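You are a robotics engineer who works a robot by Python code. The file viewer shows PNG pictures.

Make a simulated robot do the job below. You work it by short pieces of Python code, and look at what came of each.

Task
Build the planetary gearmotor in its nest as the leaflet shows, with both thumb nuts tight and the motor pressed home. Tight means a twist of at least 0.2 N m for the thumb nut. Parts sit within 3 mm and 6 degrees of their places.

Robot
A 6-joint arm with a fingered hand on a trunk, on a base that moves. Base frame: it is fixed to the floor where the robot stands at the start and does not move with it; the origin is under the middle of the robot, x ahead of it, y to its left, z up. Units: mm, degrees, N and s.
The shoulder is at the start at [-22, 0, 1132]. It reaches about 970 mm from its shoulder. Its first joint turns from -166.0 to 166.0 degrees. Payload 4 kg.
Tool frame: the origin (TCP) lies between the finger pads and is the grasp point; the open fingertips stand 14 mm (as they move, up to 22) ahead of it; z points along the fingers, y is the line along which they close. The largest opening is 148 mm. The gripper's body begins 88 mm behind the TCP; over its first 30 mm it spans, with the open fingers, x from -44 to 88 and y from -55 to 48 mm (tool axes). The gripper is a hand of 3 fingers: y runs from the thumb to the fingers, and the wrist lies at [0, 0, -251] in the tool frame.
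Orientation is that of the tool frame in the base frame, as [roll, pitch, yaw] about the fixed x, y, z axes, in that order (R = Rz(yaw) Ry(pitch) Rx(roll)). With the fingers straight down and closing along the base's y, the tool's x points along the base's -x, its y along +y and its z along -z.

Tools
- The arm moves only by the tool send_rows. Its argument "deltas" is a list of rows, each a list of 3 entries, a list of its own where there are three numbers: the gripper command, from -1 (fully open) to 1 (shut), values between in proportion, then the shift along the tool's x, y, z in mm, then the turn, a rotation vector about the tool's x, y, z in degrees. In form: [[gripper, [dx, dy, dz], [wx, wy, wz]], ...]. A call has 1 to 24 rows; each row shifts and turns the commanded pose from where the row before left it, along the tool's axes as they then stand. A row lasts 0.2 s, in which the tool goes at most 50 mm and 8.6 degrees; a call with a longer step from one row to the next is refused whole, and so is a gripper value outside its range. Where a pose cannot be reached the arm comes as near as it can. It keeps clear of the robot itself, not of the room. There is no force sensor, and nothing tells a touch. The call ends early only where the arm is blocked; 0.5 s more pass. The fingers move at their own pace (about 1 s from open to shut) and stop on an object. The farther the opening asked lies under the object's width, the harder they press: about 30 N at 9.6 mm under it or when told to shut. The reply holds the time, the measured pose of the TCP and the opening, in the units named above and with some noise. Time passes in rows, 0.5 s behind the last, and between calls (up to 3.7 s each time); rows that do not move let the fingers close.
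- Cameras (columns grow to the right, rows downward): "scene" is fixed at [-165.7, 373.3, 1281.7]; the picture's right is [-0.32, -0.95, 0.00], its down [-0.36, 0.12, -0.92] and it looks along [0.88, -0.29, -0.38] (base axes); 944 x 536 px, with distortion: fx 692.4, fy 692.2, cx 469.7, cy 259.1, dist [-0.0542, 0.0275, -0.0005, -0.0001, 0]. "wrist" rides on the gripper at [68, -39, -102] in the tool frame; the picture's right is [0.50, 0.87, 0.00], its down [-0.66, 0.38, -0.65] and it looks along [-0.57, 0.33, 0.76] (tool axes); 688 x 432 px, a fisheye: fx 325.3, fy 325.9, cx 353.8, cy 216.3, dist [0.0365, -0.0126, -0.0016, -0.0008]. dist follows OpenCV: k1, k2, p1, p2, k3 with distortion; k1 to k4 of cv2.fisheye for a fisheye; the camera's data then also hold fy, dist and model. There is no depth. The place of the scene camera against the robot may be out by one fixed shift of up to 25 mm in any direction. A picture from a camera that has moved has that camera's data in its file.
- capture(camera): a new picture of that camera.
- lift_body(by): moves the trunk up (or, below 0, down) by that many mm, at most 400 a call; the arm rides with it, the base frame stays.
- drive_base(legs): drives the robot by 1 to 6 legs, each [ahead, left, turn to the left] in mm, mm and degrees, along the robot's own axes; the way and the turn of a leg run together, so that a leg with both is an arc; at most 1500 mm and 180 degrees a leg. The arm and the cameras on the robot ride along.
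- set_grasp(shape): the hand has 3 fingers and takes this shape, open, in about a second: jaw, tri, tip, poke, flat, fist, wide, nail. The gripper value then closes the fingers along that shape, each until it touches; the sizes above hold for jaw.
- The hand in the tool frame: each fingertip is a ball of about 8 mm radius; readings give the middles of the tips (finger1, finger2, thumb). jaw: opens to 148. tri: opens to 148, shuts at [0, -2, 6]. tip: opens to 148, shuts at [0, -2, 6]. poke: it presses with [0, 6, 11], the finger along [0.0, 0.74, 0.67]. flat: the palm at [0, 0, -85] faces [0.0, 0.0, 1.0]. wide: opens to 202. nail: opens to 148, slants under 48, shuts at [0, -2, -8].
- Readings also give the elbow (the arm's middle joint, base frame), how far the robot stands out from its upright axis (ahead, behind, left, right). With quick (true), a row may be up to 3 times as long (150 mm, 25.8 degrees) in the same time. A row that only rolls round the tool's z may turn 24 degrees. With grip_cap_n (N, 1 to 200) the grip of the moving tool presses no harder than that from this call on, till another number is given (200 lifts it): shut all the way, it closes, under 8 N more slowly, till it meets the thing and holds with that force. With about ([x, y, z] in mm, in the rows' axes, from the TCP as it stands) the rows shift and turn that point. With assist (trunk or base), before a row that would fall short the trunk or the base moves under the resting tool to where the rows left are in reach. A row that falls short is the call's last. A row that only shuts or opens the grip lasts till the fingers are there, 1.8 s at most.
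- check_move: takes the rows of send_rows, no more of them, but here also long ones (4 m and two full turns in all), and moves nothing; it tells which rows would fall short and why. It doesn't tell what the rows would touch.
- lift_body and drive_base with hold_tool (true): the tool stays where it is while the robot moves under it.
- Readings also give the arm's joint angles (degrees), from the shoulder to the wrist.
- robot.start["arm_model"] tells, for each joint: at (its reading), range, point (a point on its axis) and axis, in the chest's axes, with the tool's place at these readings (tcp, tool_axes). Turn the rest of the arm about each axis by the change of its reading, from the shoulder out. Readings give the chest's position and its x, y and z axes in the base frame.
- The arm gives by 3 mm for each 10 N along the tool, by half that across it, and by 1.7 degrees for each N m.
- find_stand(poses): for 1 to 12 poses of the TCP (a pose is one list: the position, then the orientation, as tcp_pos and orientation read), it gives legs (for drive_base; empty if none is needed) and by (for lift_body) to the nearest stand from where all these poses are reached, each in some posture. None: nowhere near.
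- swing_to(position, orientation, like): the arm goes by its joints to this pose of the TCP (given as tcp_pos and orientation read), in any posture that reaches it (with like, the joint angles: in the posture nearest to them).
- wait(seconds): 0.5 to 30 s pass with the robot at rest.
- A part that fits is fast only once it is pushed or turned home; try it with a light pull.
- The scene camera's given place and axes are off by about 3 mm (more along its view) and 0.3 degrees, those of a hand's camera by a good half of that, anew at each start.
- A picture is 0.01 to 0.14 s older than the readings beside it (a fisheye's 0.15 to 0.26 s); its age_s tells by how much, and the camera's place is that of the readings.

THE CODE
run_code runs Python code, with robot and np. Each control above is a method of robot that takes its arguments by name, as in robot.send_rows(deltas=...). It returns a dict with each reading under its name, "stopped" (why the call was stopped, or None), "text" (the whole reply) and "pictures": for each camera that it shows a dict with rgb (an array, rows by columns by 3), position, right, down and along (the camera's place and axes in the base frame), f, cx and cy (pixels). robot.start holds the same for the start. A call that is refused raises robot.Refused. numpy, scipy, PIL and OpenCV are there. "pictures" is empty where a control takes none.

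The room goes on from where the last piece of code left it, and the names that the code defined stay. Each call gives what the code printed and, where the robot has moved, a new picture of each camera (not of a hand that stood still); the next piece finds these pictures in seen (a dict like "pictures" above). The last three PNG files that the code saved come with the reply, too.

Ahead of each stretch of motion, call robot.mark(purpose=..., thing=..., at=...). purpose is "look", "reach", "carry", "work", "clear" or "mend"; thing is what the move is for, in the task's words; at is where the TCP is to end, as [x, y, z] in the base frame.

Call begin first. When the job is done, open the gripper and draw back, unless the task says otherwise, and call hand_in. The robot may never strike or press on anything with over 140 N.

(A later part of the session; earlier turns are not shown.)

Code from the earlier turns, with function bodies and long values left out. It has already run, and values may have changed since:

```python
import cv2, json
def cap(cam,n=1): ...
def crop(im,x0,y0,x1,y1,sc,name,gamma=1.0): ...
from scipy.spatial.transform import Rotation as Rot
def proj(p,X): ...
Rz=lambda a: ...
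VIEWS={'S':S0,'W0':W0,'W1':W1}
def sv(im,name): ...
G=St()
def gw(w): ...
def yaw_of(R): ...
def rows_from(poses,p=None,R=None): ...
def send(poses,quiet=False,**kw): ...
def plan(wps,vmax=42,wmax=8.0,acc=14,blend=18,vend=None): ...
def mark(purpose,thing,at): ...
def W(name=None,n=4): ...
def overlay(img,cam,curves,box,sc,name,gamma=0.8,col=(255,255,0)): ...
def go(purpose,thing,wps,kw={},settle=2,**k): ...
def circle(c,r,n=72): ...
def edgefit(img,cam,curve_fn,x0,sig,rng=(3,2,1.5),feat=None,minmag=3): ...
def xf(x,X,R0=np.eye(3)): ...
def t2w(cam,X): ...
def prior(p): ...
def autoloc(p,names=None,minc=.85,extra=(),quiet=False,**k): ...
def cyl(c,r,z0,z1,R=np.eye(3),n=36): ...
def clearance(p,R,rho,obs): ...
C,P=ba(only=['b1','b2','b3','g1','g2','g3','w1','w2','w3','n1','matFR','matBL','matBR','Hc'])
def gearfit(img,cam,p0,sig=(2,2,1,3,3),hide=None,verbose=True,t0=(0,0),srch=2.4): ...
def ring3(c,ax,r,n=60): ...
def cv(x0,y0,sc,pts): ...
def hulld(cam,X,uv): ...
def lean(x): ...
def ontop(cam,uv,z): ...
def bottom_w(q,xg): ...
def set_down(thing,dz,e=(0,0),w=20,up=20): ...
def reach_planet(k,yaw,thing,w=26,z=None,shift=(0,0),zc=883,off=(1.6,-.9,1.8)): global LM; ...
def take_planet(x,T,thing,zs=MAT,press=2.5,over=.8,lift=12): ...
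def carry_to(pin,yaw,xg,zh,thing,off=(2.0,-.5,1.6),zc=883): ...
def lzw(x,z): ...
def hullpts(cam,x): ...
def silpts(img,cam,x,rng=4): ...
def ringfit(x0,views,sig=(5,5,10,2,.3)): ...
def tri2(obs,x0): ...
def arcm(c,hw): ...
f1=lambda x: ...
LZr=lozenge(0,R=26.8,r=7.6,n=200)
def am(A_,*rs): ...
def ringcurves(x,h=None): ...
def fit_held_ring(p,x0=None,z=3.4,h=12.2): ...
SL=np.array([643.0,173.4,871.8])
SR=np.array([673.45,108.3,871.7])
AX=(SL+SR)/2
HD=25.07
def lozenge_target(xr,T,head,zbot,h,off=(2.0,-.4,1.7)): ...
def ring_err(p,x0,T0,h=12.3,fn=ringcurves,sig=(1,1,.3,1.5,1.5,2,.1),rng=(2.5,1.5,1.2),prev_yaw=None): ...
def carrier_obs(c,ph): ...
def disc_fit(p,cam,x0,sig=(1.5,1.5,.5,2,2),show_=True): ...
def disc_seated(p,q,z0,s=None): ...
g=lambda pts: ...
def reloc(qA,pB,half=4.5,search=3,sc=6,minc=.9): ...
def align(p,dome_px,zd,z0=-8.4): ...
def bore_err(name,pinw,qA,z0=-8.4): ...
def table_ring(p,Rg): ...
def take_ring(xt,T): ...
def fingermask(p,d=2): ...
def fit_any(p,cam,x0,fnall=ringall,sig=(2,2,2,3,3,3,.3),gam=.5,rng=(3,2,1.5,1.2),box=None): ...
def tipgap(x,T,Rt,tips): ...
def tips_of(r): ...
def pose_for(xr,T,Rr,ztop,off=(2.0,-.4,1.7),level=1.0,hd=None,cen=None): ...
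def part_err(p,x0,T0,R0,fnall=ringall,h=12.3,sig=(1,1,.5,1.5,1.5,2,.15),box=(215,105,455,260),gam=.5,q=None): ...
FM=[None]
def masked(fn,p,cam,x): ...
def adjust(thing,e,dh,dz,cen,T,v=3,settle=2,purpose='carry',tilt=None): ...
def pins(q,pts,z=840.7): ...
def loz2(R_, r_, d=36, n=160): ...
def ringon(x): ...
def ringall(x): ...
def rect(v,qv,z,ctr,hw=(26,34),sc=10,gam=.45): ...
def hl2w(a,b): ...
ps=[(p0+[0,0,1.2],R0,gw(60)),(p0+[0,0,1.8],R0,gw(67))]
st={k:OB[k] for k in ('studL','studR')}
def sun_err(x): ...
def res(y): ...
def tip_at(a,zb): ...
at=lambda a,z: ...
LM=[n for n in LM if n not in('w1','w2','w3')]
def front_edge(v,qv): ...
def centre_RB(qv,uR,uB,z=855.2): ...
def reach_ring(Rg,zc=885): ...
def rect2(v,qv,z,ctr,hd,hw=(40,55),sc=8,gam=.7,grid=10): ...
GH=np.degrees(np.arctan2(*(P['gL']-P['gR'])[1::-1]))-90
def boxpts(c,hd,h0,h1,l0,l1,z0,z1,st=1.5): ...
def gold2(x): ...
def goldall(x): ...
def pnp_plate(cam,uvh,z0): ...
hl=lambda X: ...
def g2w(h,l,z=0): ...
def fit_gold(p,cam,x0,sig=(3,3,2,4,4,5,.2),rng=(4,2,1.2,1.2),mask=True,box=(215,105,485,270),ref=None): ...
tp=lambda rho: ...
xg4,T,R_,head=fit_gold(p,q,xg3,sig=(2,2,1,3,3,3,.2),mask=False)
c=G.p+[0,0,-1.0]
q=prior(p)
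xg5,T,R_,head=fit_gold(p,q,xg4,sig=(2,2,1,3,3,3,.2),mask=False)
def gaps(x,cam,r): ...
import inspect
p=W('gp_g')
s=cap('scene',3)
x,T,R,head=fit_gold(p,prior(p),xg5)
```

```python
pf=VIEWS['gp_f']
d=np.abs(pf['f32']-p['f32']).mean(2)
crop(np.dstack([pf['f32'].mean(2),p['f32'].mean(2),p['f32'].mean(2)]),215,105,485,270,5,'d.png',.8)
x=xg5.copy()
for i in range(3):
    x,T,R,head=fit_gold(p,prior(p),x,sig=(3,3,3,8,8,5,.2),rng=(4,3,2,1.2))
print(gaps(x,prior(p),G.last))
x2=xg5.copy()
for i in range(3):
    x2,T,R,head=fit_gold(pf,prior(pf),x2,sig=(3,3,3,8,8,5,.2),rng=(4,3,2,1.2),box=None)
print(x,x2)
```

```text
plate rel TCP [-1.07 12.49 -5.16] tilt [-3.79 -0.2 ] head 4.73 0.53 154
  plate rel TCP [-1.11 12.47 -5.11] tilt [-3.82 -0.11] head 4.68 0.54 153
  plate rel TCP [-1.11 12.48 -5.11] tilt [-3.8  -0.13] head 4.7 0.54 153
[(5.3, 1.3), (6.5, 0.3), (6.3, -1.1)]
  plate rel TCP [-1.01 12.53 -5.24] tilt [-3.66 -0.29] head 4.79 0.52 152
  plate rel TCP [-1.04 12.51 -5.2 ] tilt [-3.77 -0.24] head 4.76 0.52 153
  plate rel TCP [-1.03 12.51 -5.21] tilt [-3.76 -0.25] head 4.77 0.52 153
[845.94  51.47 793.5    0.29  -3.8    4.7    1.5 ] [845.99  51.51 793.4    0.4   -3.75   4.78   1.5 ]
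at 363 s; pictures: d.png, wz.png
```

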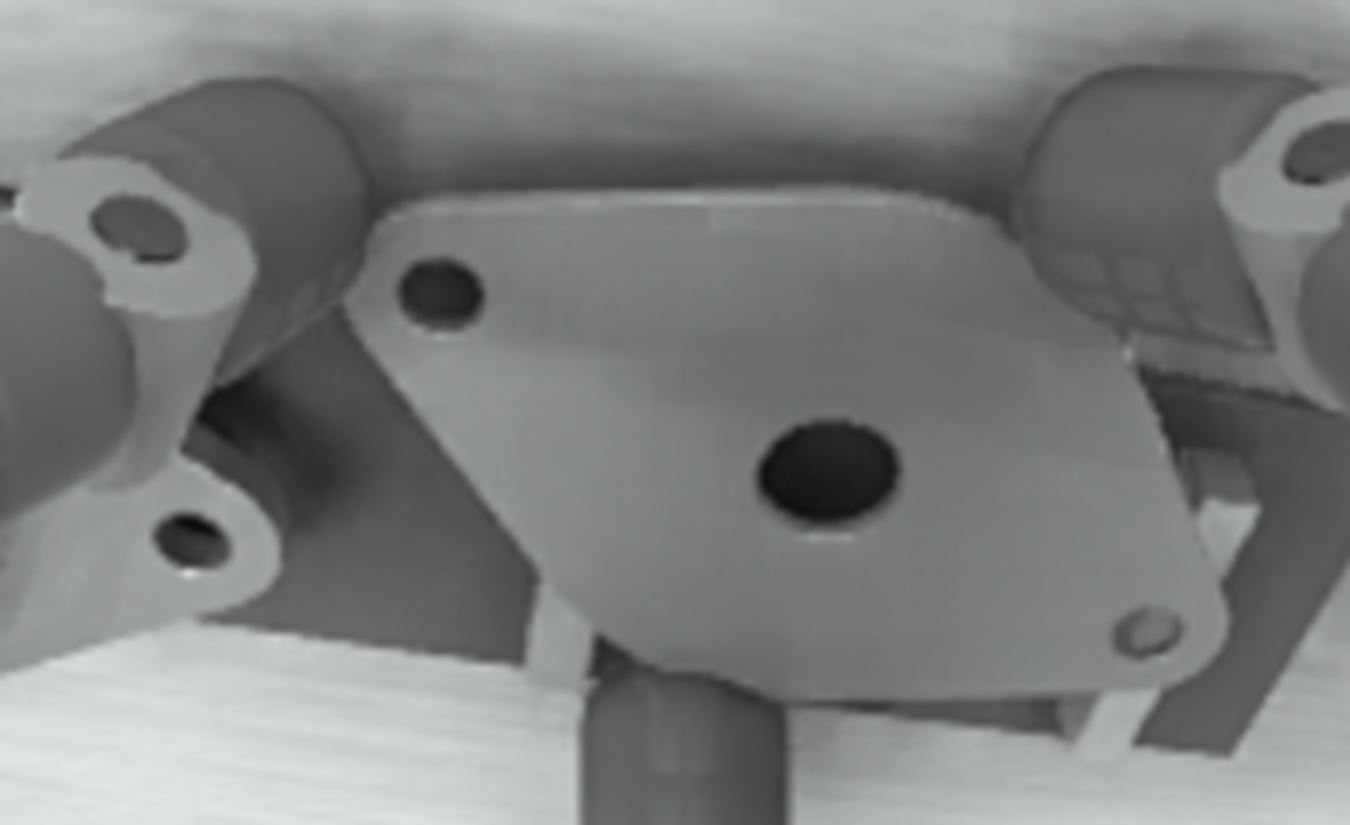

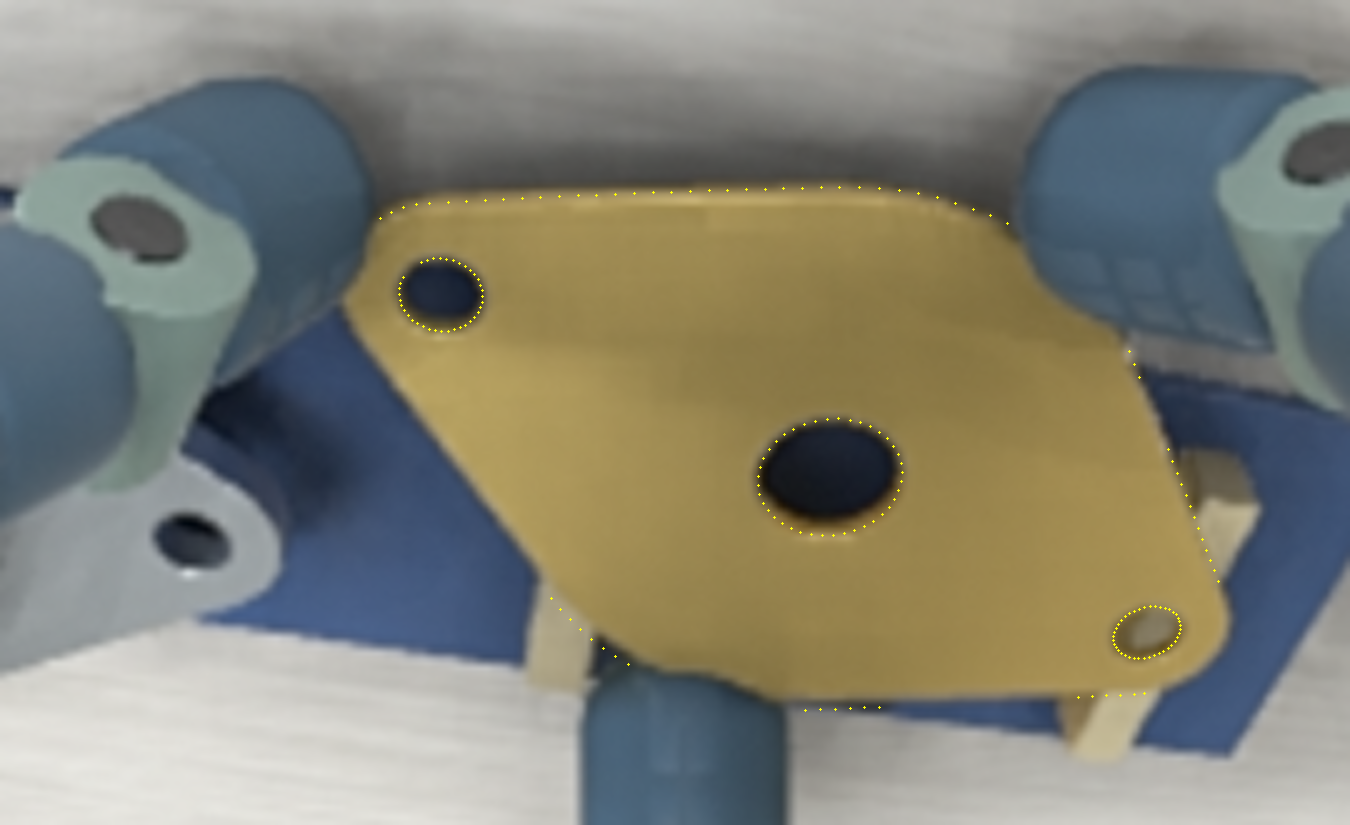

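```python
LM=[n for n in LM if n not in ('gc','gL')]
xg5=x.copy(); Tg5=t2w(prior(p),[0,0,0])
r=go('carry','gold plate',[dict(p=G.p+[0,0,5],v=1.3)],settle=2,acc=3)
p=W('gp_h'); x=xg5.copy(); x[2]+=5
x,T,R,head=fit_gold(p,prior(p),x,sig=(3,3,3,8,8,5,.2),rng=(5,3,2,1.2))
print(gaps(x,prior(p),G.last), G.last['width'],G.last['fingertips'])
```

```text
t 364.2 tcp [847.6  37.9 801.9] cmd [846.53  38.66 801.7 ] err [ 1.07 -0.76  0.2 ] rot err [0.08 0.19 0.14] yaw 185.2 w 58.8 stopped None
   tips [[32.6, 18.8, 5.9], [-32.1, 18.6, 6.3], [-0.1, -37.8, 6.3]] q [12.4, 52.2, 0.0, 80.2, 3.7, 39.2, -85.6]
  plate rel TCP [-1.   12.98 -5.61] tilt [-3.24  0.35] head 4.58 0.45 141
[(5.3, 1.6), (6.5, -0.3), (6.8, -1.0)] 58.8 [[32.6, 18.8, 5.9], [-32.1, 18.6, 6.3], [-0.1, -37.8, 6.3]]
at 364 s; pictures: scene, wrist, wz.png
```

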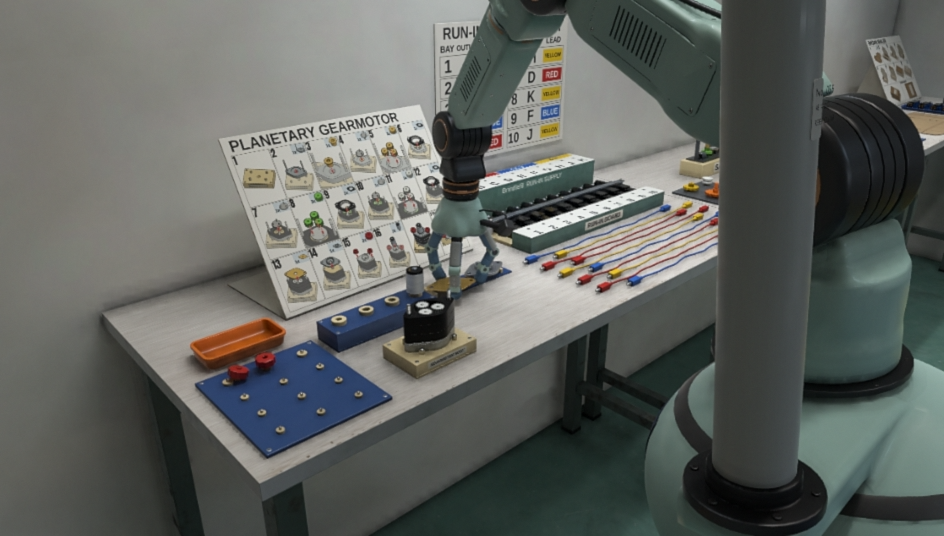

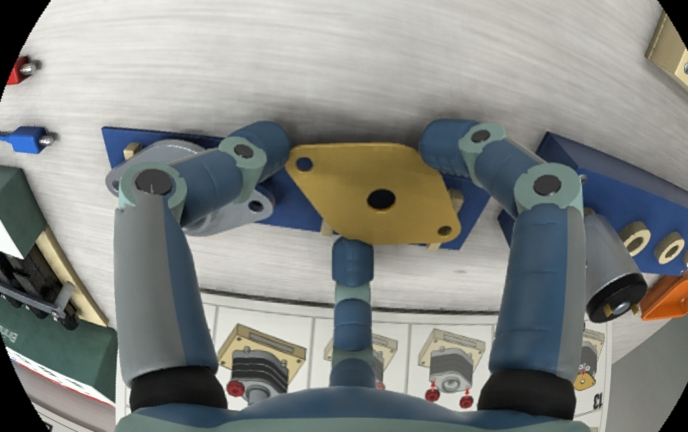

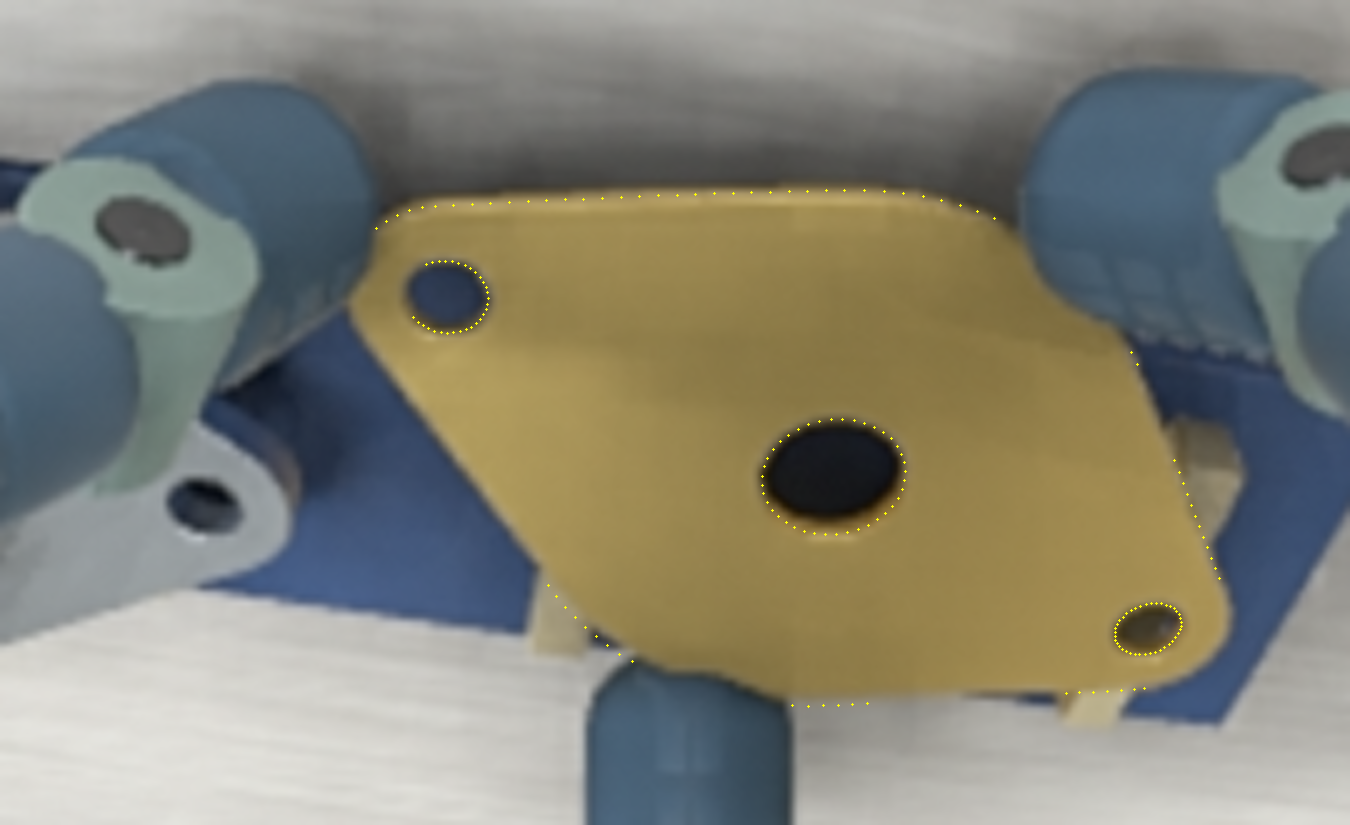

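```python
def silfn(cam,x0,th=1.5,holes=((36,3.25),(-36,3.25),(0,6.0)),M=None):
    # x: pose(6), R, r ; choose top/bottom edge for the silhouette as seen from cam
    Rm=Rot.from_rotvec(np.radians(x0[3:6])).as_matrix(); cl=Rm.T@(cam['position']-x0[:3])
    O=loz2(x0[6],x0[7]); t=np.roll(O,-1,0)-np.roll(O,1,0); n=np.c_[t[:,1],-t[:,0],0*t[:,0]]; n*=np.sign((n*O).sum(1))[:,None]
    zo=np.where(((cl-O)*n).sum(1)>0,-th,0.)
    zs=[]
    for y_,r_ in holes:
        H=circle((0,y_,0),r_,40); n=np.array([0,y_,0])-H; zs.append(np.where(((cl-H)*n).sum(1)>0,-th,0.))
    def raw(x):
        L=[loz2(x[6],x[7])+np.c_[0*zo,0*zo,zo]]+[circle((0,y_,0),r_+x[8],40)+np.c_[0*z,0*z,z] for (y_,r_),z in zip(holes,zs)]
        return [xf(x,c) for c in L]
    ms=[]
    for c_,z,wt in zip(raw(x0),[zo]+zs,[1,2,2,1.5]):
        m=np.ones(len(c_))*wt; ch=(z!=np.roll(z,1))|(z!=np.roll(z,-1)); m[ch]=0
        if M is not None:
            uv=np.round(proj(cam,c_)).astype(int); m=m*(M[np.clip(uv[:,1],0,431),np.clip(uv[:,0],0,687)]==0)
        ms.append(m)
    return lambda x:list(zip(raw(x),ms))
def gmask(p):
    M=np.zeros((432,688),np.uint8)
    for poly in ([(240,115),(293,115),(293,150),(286,168),(240,170)],[(415,115),(470,115),(470,178),(441,178),(415,153)],[(330,234),(376,240),(376,270),(330,270)]):
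        cv2.fillPoly(M,[np.array(poly)],1)
    return M
def fit_sil(p,cam,x0,sig,rng=(3,2,1.2),M=None,box=(215,105,485,270),gam=1.0,**k):
    x=np.array(x0,float); img=(255*(p['f32']/255)**gam).astype(np.float32)
    for it in range(2):
        fn=silfn(cam,x,M=M,**k); x,e,n=edgefit(img,cam,fn,x,np.array(sig),rng=rng)
    R=Rot.from_rotvec(np.radians(x[3:6])).as_matrix(); head=np.degrees(np.arctan2(R[1,0],R[0,0])); T=t2w(cam,[0,0,0])
    print('  rel',(Rz(-head)@(x[:3]-T)).round(2),'tilt',np.degrees(Rz(-head)@R[:,2])[:2].round(2),'head',round(head,2),'shape',x[6:].round(2),e,n)
    if box: overlay(p['f32'],cam,[c[m>0] for c,m in fn(x)],box,5,'wz.png',gamma=.8)
    return x,T,R,head
p=VIEWS['gp_h']; q=prior(p)
xs=np.r_[x[:6],26.5,8,0]
xs,T,R,head=fit_sil(p,q,xs,(3,3,3,8,8,5,2,1,.3),M=gmask(p))
xs,T,R,head=fit_sil(p,q,xs,(3,3,3,8,8,5,2,1,.3),M=gmask(p))
```

```text
rel [-0.48 13.19 -5.98] tilt [-0.59 -0.37] head 5.03 shape [27.08  7.94  0.2 ] 0.51 207
  rel [-0.5  13.18 -5.96] tilt [-0.57 -0.37] head 5.01 shape [27.08  7.95  0.2 ] 0.47 207
at 364 s; pictures: wz.png
```

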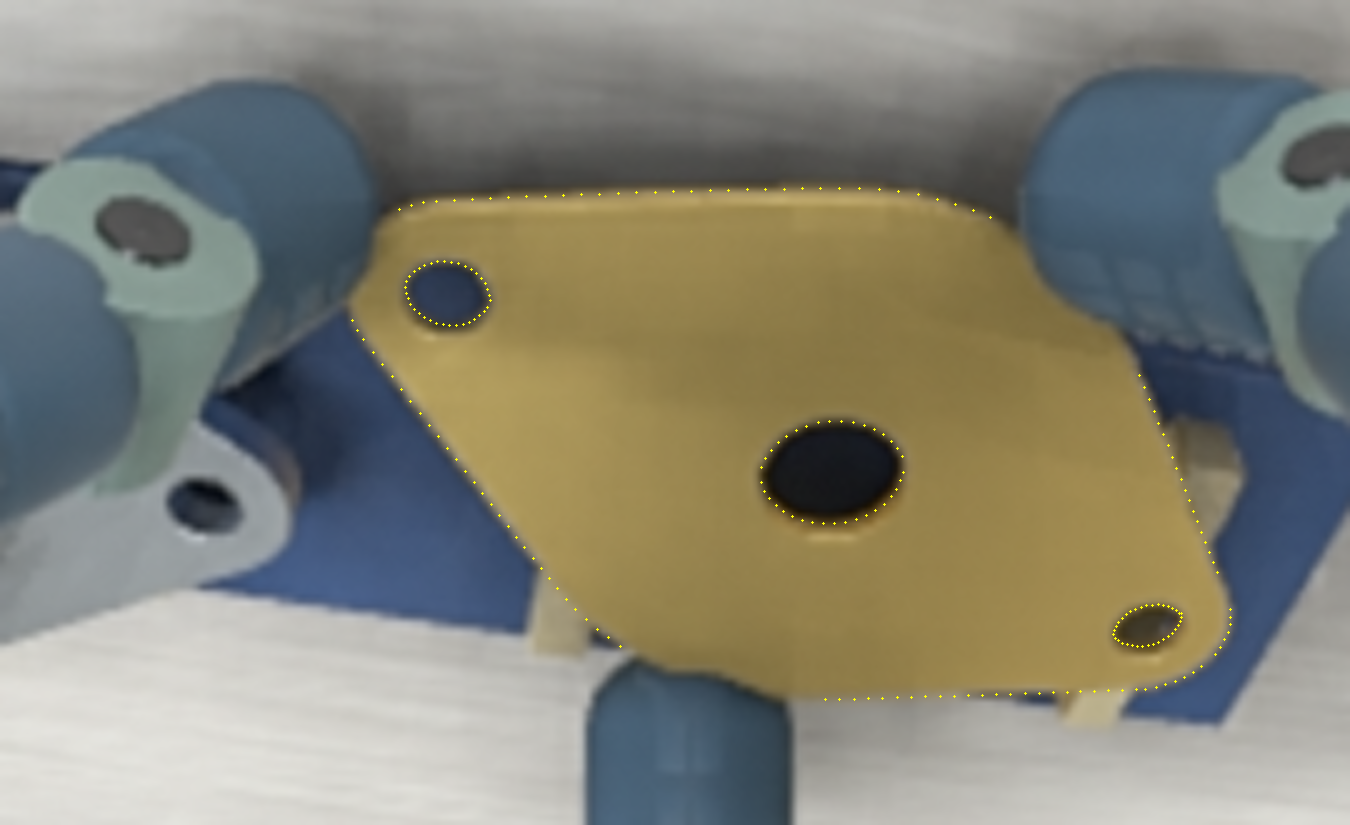

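```python
xs0,T0,R0=xs.copy(),T.copy(),G.R.copy()
Rr=Rot.from_rotvec(np.radians(xs[3:6])).as_matrix()
c,Rn=pose_for(xs,T,Rr,871.8+1.5+3,off=(1.7,-.5,1.4))
print(c,yaw_of(Rn),Rn[:,2])
for dz in (0,-6,-12,-18): print(dz,clearance(c+[0,0,dz],Rn,[37.6,37.1,37.8],{'st':st}))
wps=[dict(p=G.p+[0,0,25],v=10,b=20),dict(p=[835,38,880],v=20,b=30),dict(p=[770,62,897],R=Rn,v=22,b=30),dict(p=c+[0,0,12],R=Rn,v=22,b=8),dict(p=c+[0,0,1],R=Rn,v=5)]
ps=plan(wps,acc=4,wmax=4); print(len(ps))
print(robot.check_move(deltas=rows_from(ps[:24]))['text'][:300])
```

```text
[662.6  129.69 880.94] 205.22311413112698 [ 0.01  0.01 -1.  ]
Traceback (most recent call last):
  File "code250", line 5, in <module>
    for dz in (0,-6,-12,-18): print(dz,clearance(c+[0,0,dz],Rn,[37.6,37.1,37.8],{'st':st}))
                                       ~~~~~~~~~^^^^^^^^^^^^^^^^^^^^^^^^^^^^^^^^^^^^^^^^^^
  File "code54", line 18, in clearance
    if np.linalg.norm(X.mean(0)-p)>160: continue
                      ^^^^^^
AttributeError: 'dict' object has no attribute 'mean'
at 364 s; pictures: none, as the robot has not moved
```

```python
print(type(st), list(st.keys()) if isinstance(st,dict) else None)
STUD={'SL':np.array([np.r_[SL[:2],z] for z in np.arange(850,872,1.)]),'SR':np.array([np.r_[SR[:2],z] for z in np.arange(850,872,1.)])}
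for dz in (0,-6,-12,-18): print(dz,clearance(c+[1.7,-.5,1.4+dz],Rn,[37.6,37.1,37.8],STUD))
wps=[dict(p=G.p+[0,0,25],v=10,b=20),dict(p=[835,38,880],v=20,b=30),dict(p=[770,62,897],R=Rn,v=22,b=30),dict(p=c+[0,0,12],R=Rn,v=22,b=8),dict(p=c+[0,0,1],R=Rn,v=5)]
ps=plan(wps,acc=4,wmax=4); print(len(ps))
for P_,R_,g_ in ps: print(P_.round(0),clearance(P_+[1.7,-.5,1.4],R_,37.6,dict(STUD,mot=cyl((796,126),15,800,859))) if np.linalg.norm(P_-[796,126,830])<150 or np.linalg.norm(P_-SR)<140 else None)
```

```text
<class 'dict'> ['studL', 'studR']
0 (np.float64(8.2), 'SR')
-6 (np.float64(7.5), 'SR')
-12 (np.float64(7.5), 'SR')
-18 (np.float64(7.5), 'SR')
22
Traceback (most recent call last):
  File "code251", line 6, in <module>
    for P_,R_,g_ in ps: print(P_.round(0),clearance(P_+[1.7,-.5,1.4],R_,37.6,dict(STUD,mot=cyl((796,126),15,800,859))) if np.linalg.norm(P_-[796,126,830])<150 or np.linalg.norm(P_-SR)<140 else None)
                                                                                           ~~~^^^^^^^^^^^^^^^^^^^^^^
  File "code54", line 14, in cyl
    return np.vstack(L)@R.T+np.array(c,float)
           ~~~~~~~~~~~~~~~~^~~~~~~~~~~~~~~~~~
ValueError: operands could not be broadcast together with shapes (1440,3) (2,)
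at 364 s; pictures: none, as the robot has not moved
```

```python
MOTC=cyl((796,126,0),15,800,859)
mn=1e9
for P_,R_,g_ in ps:
    pl=P_+(R_@R0.T)@(xs0[:3]-T0); O=loz2(27,8)@((R_@R0.T)@Rr).T+pl
    dm=np.linalg.norm(O[:,None]-MOTC[None,::5],axis=2).min()
    cl=clearance(P_+[1.7,-.5,1.4],R_,37.6,dict(STUD,mot=MOTC,far=np.array([P_+[0,150,0]])))
    print(P_.round(0),cl,round(dm)); mn=min(mn,cl[0],dm)
if mn>4:
    r=go('carry','gold plate',wps,settle=3,acc=4,wmax=4)
    p=W('gp_i'); q=autoloc(p)
```

```text
[847.  39. 806.] (np.float64(39.2), 'mot') 37
[847.  39. 813.] (np.float64(39.2), 'mot') 37
[846.  39. 823.] (np.float64(39.7), 'mot') 36
[845.  39. 834.] (np.float64(41.0), 'mot') 36
[842.  38. 848.] (np.float64(41.9), 'mot') 34
[838.  39. 864.] (np.float64(44.2), 'mot') 30
[830.  40. 877.] (np.float64(46.7), 'mot') 27
[819.  44. 884.] (np.float64(48.7), 'mot') 24
[807.  48. 887.] (np.float64(45.9), 'mot') 24
[794.  53. 891.] (np.float64(35.6), 'mot') 28
[781.  58. 894.] (np.float64(28.9), 'mot') 33
[766.  65. 896.] (np.float64(25.4), 'mot') 37
[749.  75. 896.] (np.float64(25.8), 'mot') 39
[731.  86. 896.] (np.float64(23.7), 'SR') 46
[713.  98. 895.] (np.float64(10.1), 'SR') 58
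[696. 109. 894.] (np.float64(13.9), 'SR') 72
[682. 117. 894.] (np.float64(26.1), 'SR') 84
[672. 124. 893.] (np.float64(22.3), 'SR') 94
[665. 128. 893.] (np.float64(15.8), 'SR') 100
[663. 130. 890.] (np.float64(12.3), 'SR') 102
[663. 130. 885.] (np.float64(9.5), 'SR') 101
[663. 130. 882.] (np.float64(8.3), 'SR') 100
t 369.6 tcp [663.8 128.8 883.5] cmd [662.6  129.69 881.94] err [ 1.2  -0.89  1.56] rot err [ 0.18 -0.   -0.12] yaw 205.2 w 58.6 stopped None
   tips [[32.8, 20.2, 6.0], [-31.6, 19.2, 6.7], [-0.1, -37.8, 6.3]] q [-3.9, 28.5, 0.0, 114.3, 0.1, 29.1, -86.8]
  loc shift [-0.4  -0.69 -0.29] [-0.01 -0.06 -0.08] {'nsFR': 0.18, 'bsFL': 0.3, 'matFR': 0.33}
at 370 s; pictures: scene, wrist
```

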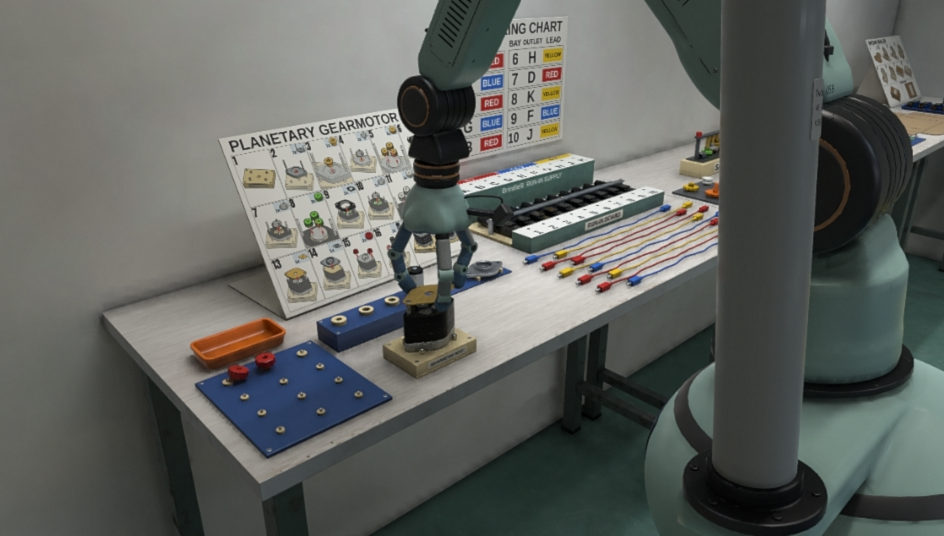

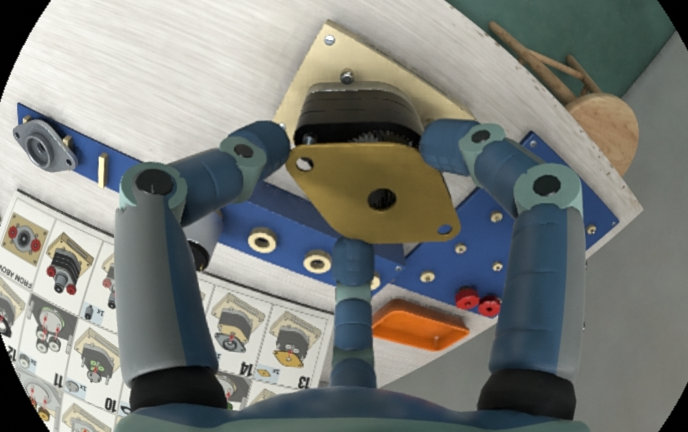

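```python
def sil_err(p,x0,T0,R0,q=None,th=1.5,M=None,sig=(1,1,.6,1.5,1.5,2,.05,.05,.05),**k):
    q=autoloc(p) if q is None else q; T=t2w(q,[0,0,0]); D=p['cmd'][1]@R0.T
    x=x0.copy(); x[:3]=T+D@(x0[:3]-T0); x[3:6]=np.degrees(Rot.from_matrix(D@Rot.from_rotvec(np.radians(x0[3:6])).as_matrix()).as_rotvec())
    x,T,R,head=fit_sil(p,q,x,sig,rng=(2,1.5,1.2),M=M,th=th,**k)
    hl_,hr=xf(x,[[0,36,-th],[0,-36,-th]])
    print('off',(T-G.p).round(2),'stud-hole L',(SL-hl_).round(2),'R',(SR-hr).round(2))
    return x,T,((SL-hl_)+(SR-hr))[:2]/2,HD-head,(hl_[2]+hr[2])/2
x,T,e,dh,zb=sil_err(p,xs0,T0,R0,q=q,M=gmask(p))
print(e,dh,zb)
overlay(p['f32'],q,[circle(SL,2.9,16),circle(SR,2.9,16),circle(SR-[0,0,17.1],2.9,16),circle(SL-[0,0,17.1],2.9,16),loz2(27,8)@Rz(HD).T+np.r_[AX[:2],854.6]],(260,60,480,260),5,'w2.png',gamma=.6)
s=cap('scene',4); overlay(s['f32'],C['S'],[circle(SL,2.9,12),circle(SR,2.9,12)],(385,265,475,355),10,'s2.png',gamma=.7)
```

```text
rel [-0.65 13.34 -6.55] tilt [0.1  0.62] head 25.02 shape [27.11  7.9   0.21] 0.39 205
off [ 1.42 -0.36  1.88] stud-hole L [ 0.43 -0.34 -3.58] R [ 0.42 -0.2  -4.46]
[ 0.43 -0.27] 0.047882318750978925 875.7701264508582
at 370 s; pictures: wz.png, w2.png, s2.png
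```

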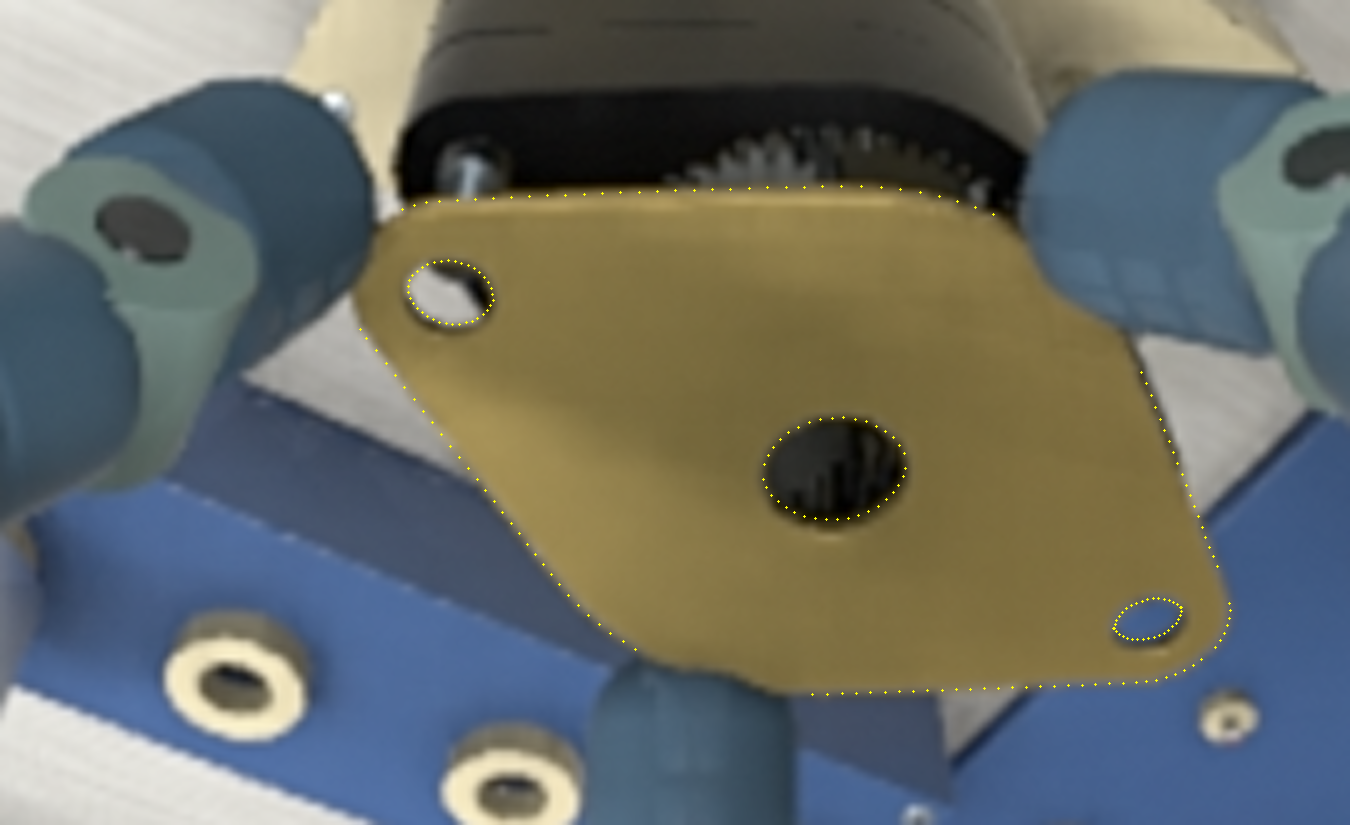

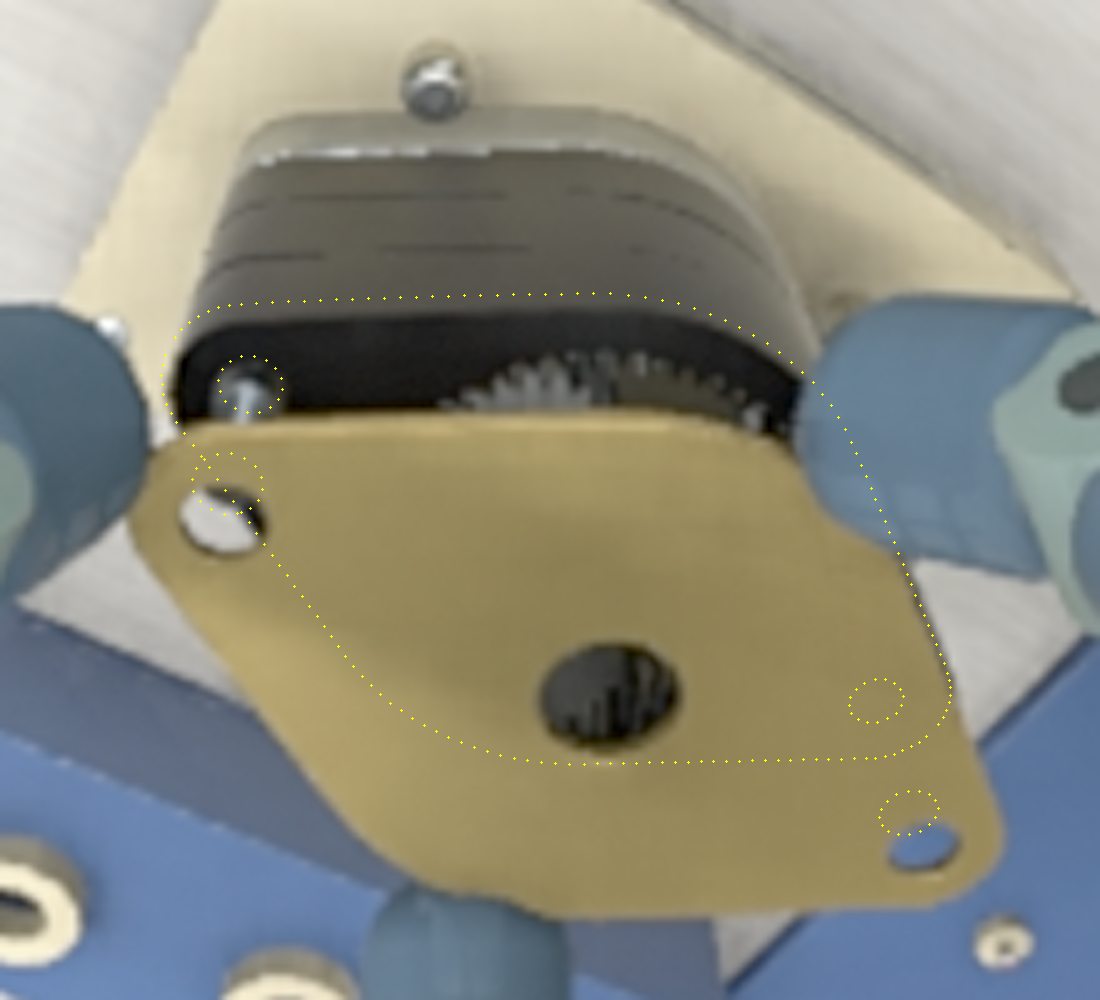

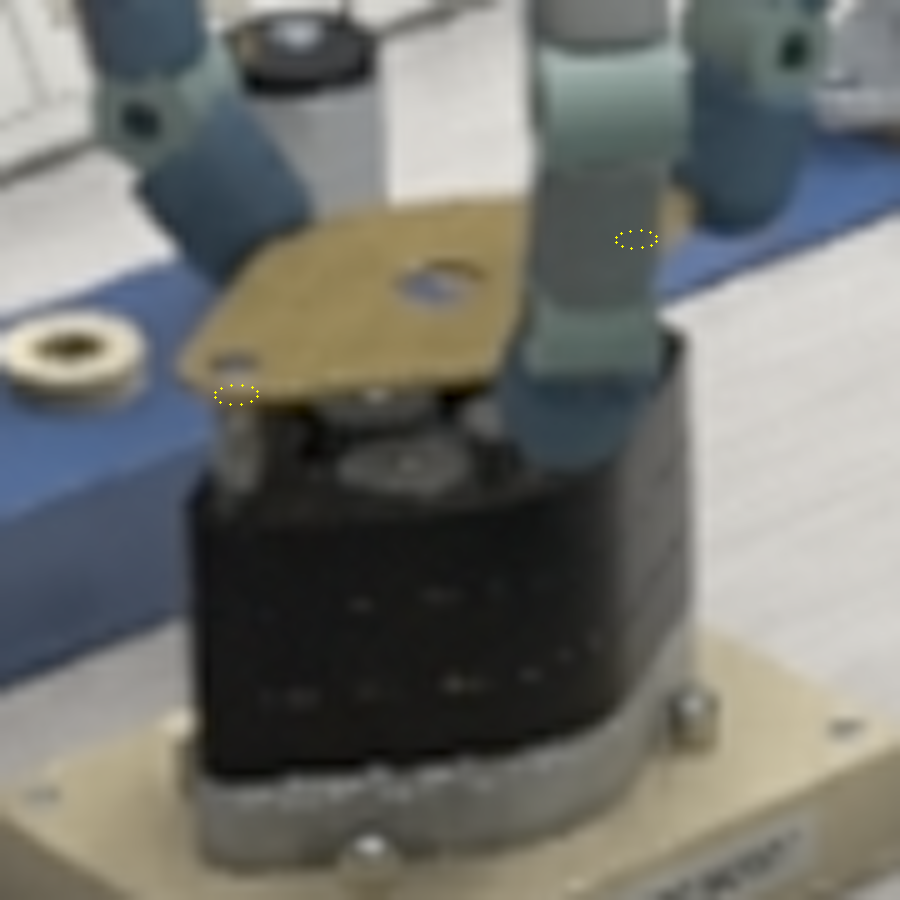

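```python
print(LZr[:,0].max(),LZr[:,1].max())
xr3=np.r_[AX[:2],854.6,0,0,HD,12.3]
overlay(p['f32'],q,[c_[m>0] for c_,m in ringall(xr3)]+[circle(SR,2.9,16),circle(SR-[0,0,17.1],2.9,16)],(280,70,440,170),7,'w2.png',gamma=.5)
```

```text
26.79067121868162 43.5860112618219
at 370 s; pictures: w2.png
```

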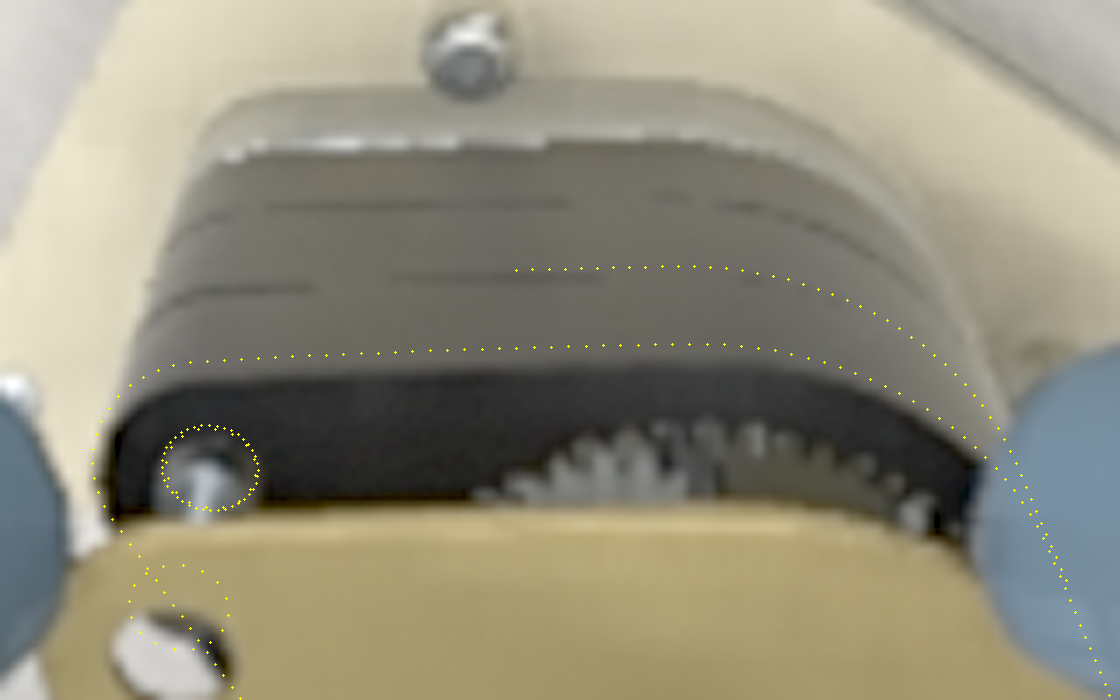

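```python
r=adjust('gold plate',np.array([.5,.1]),0,-2.8,x,T,v=2,settle=3)
p=W('gp_j',6); q=autoloc(p)
x,T,e,dh,zb=sil_err(p,xs0,T0,R0,q=q,M=gmask(p),box=None)
print(e,dh,zb)
def two(p,q,curves,pts,half=16,sc=16,gamma=.7,name='w2.png'):
    ims=[]
    for X in pts:
        u=np.round(proj(q,np.array([X]))[0]).astype(int); box=(u[0]-half,u[1]-half,u[0]+half,u[1]+half)
        ims.append(np.vstack([overlay(p['f32'],q,[],box,sc,None,gamma=gamma),overlay(p['f32'],q,curves,box,sc,None,gamma=gamma)]))
    sv(np.hstack(ims),name)
two(p,q,[circle(SR,2.9,24),circle(SL,2.9,24)]+[xf(x,circle((0,s_*36,z_),3.45,24)) for s_ in (1,-1) for z_ in (0,)],[SR,SL])
```

```text
t 370.7 tcp [662.8 127.8 879.1] cmd [663.1  129.79 879.14] err [-0.3  -1.99 -0.04] rot err [ 0.18 -0.   -0.12] yaw 205.2 w 58.6 stopped None
   tips [[32.8, 20.2, 6.0], [-31.6, 19.2, 6.7], [-0.1, -37.8, 6.3]] q [-3.8, 28.9, 0.0, 114.2, 0.1, 28.8, -86.8]
  loc shift [-0.16 -0.69 -0.33] [ 0.03 -0.05 -0.09] {'nsFR': 0.11, 'bsFL': 0.19, 'matFR': 0.18}
  rel [-0.43 13.51 -6.9 ] tilt [-0.26  0.52] head 25.0 shape [27.06  7.97  0.21] 0.41 215
off [ 1.67 -0.48  1.77] stud-hole L [-0.48 -0.58 -0.38] R [-0.45 -0.43 -1.14]
[-0.46 -0.5 ] 0.06805659851681156 872.50958628343
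at 371 s; pictures: scene, wrist, w2.png
```

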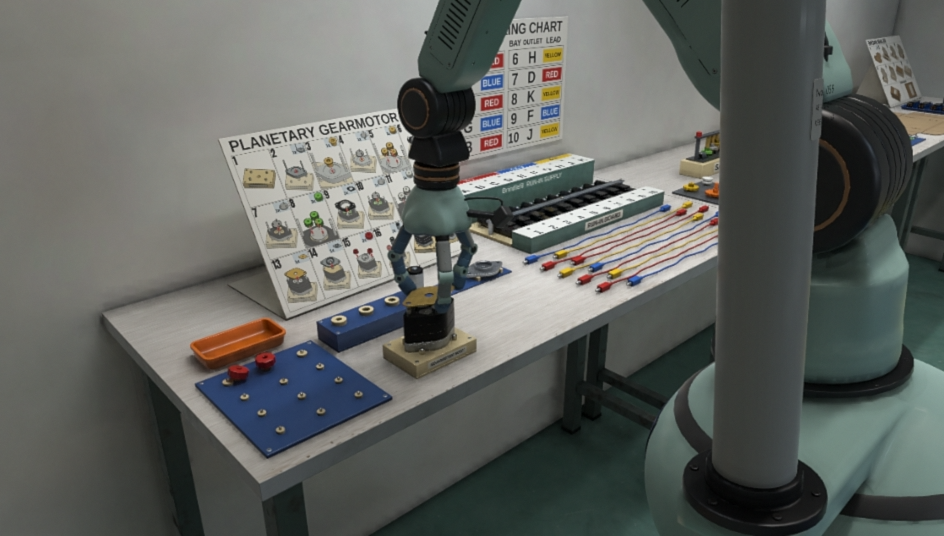

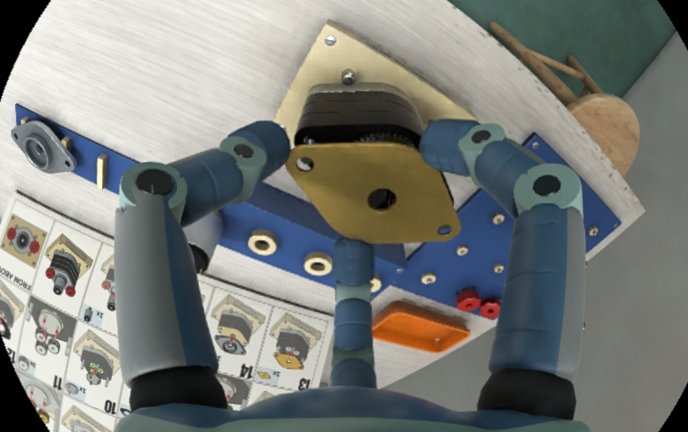

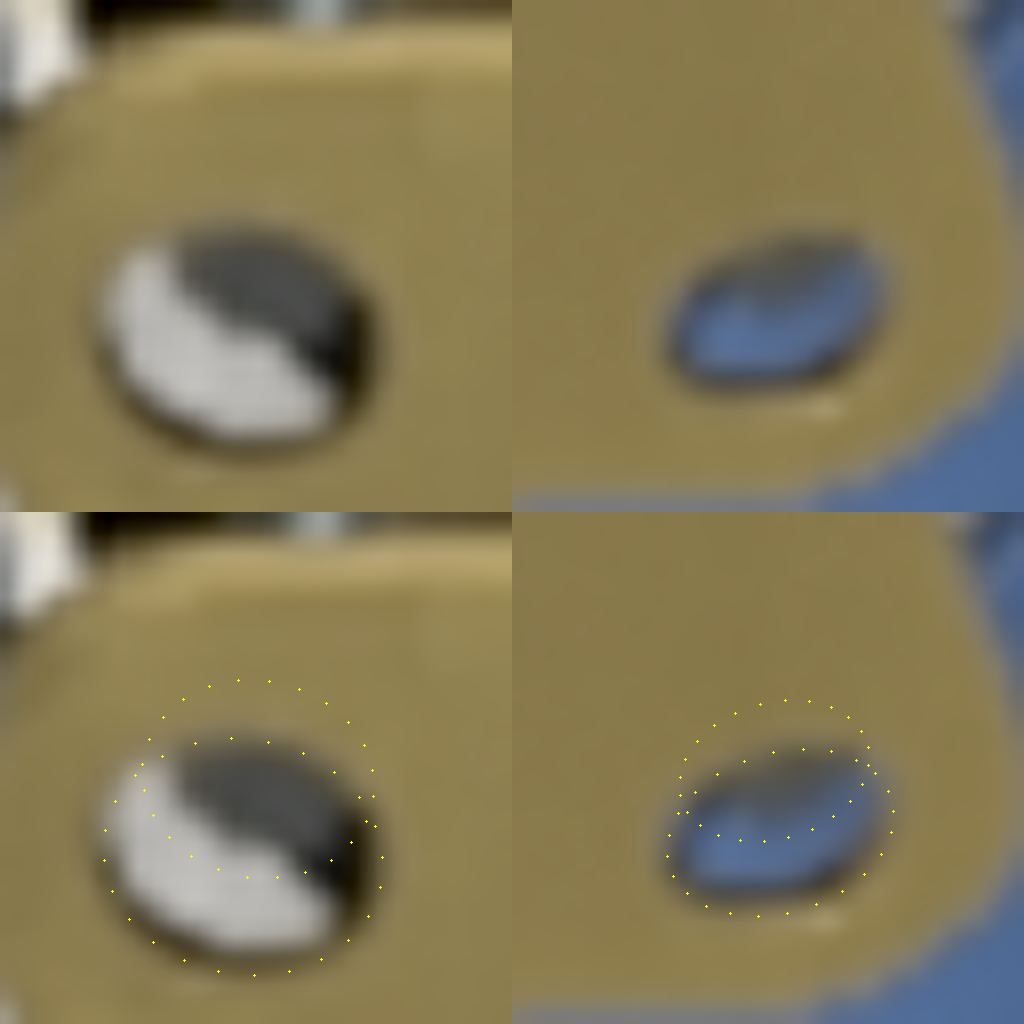

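```python
r=go('carry','gold plate',[dict(p=G.p+[-.35,-.35,-.3],v=1,b=.2),dict(p=G.p+[-.35,-.35,-5.5],v=1.3)],settle=3,acc=3)
p=W('gp_k',4); q=autoloc(p)
x,T,e,dh,zb=sil_err(p,xs0,T0,R0,q=q,M=gmask(p))
print(e,dh,zb)
two(p,q,[circle(SR,2.2,24),circle(SL,2.2,24)],[SR,SL])
```

```text
t 372.4 tcp [664.6 127.7 874.7] cmd [662.75 129.44 873.64] err [ 1.85 -1.74  1.06] rot err [ 0.18 -0.   -0.12] yaw 205.2 w 58.6 stopped None
   tips [[32.8, 20.2, 6.0], [-31.6, 19.2, 6.7], [-0.1, -37.8, 6.3]] q [-3.7, 29.6, 0.0, 114.3, 0.2, 28.1, -86.9]
  loc shift [-0.24 -0.98  0.12] [ 0.05 -0.04 -0.01] {'nsFR': 0.11, 'bsFL': 0.06, 'matFR': 0.03}
  rel [-0.79 13.55 -6.48] tilt [1.36 0.7 ] head 24.84 shape [27.49  8.    0.38] 0.59 188
off [ 1.65 -0.88  2.17] stud-hole L [0.16 0.25 4.41] R [0.35 0.47 3.43]
[0.25 0.36] 0.23237024232212633 867.8302094889029
at 372 s; pictures: scene, wrist, wz.png, w2.png
```

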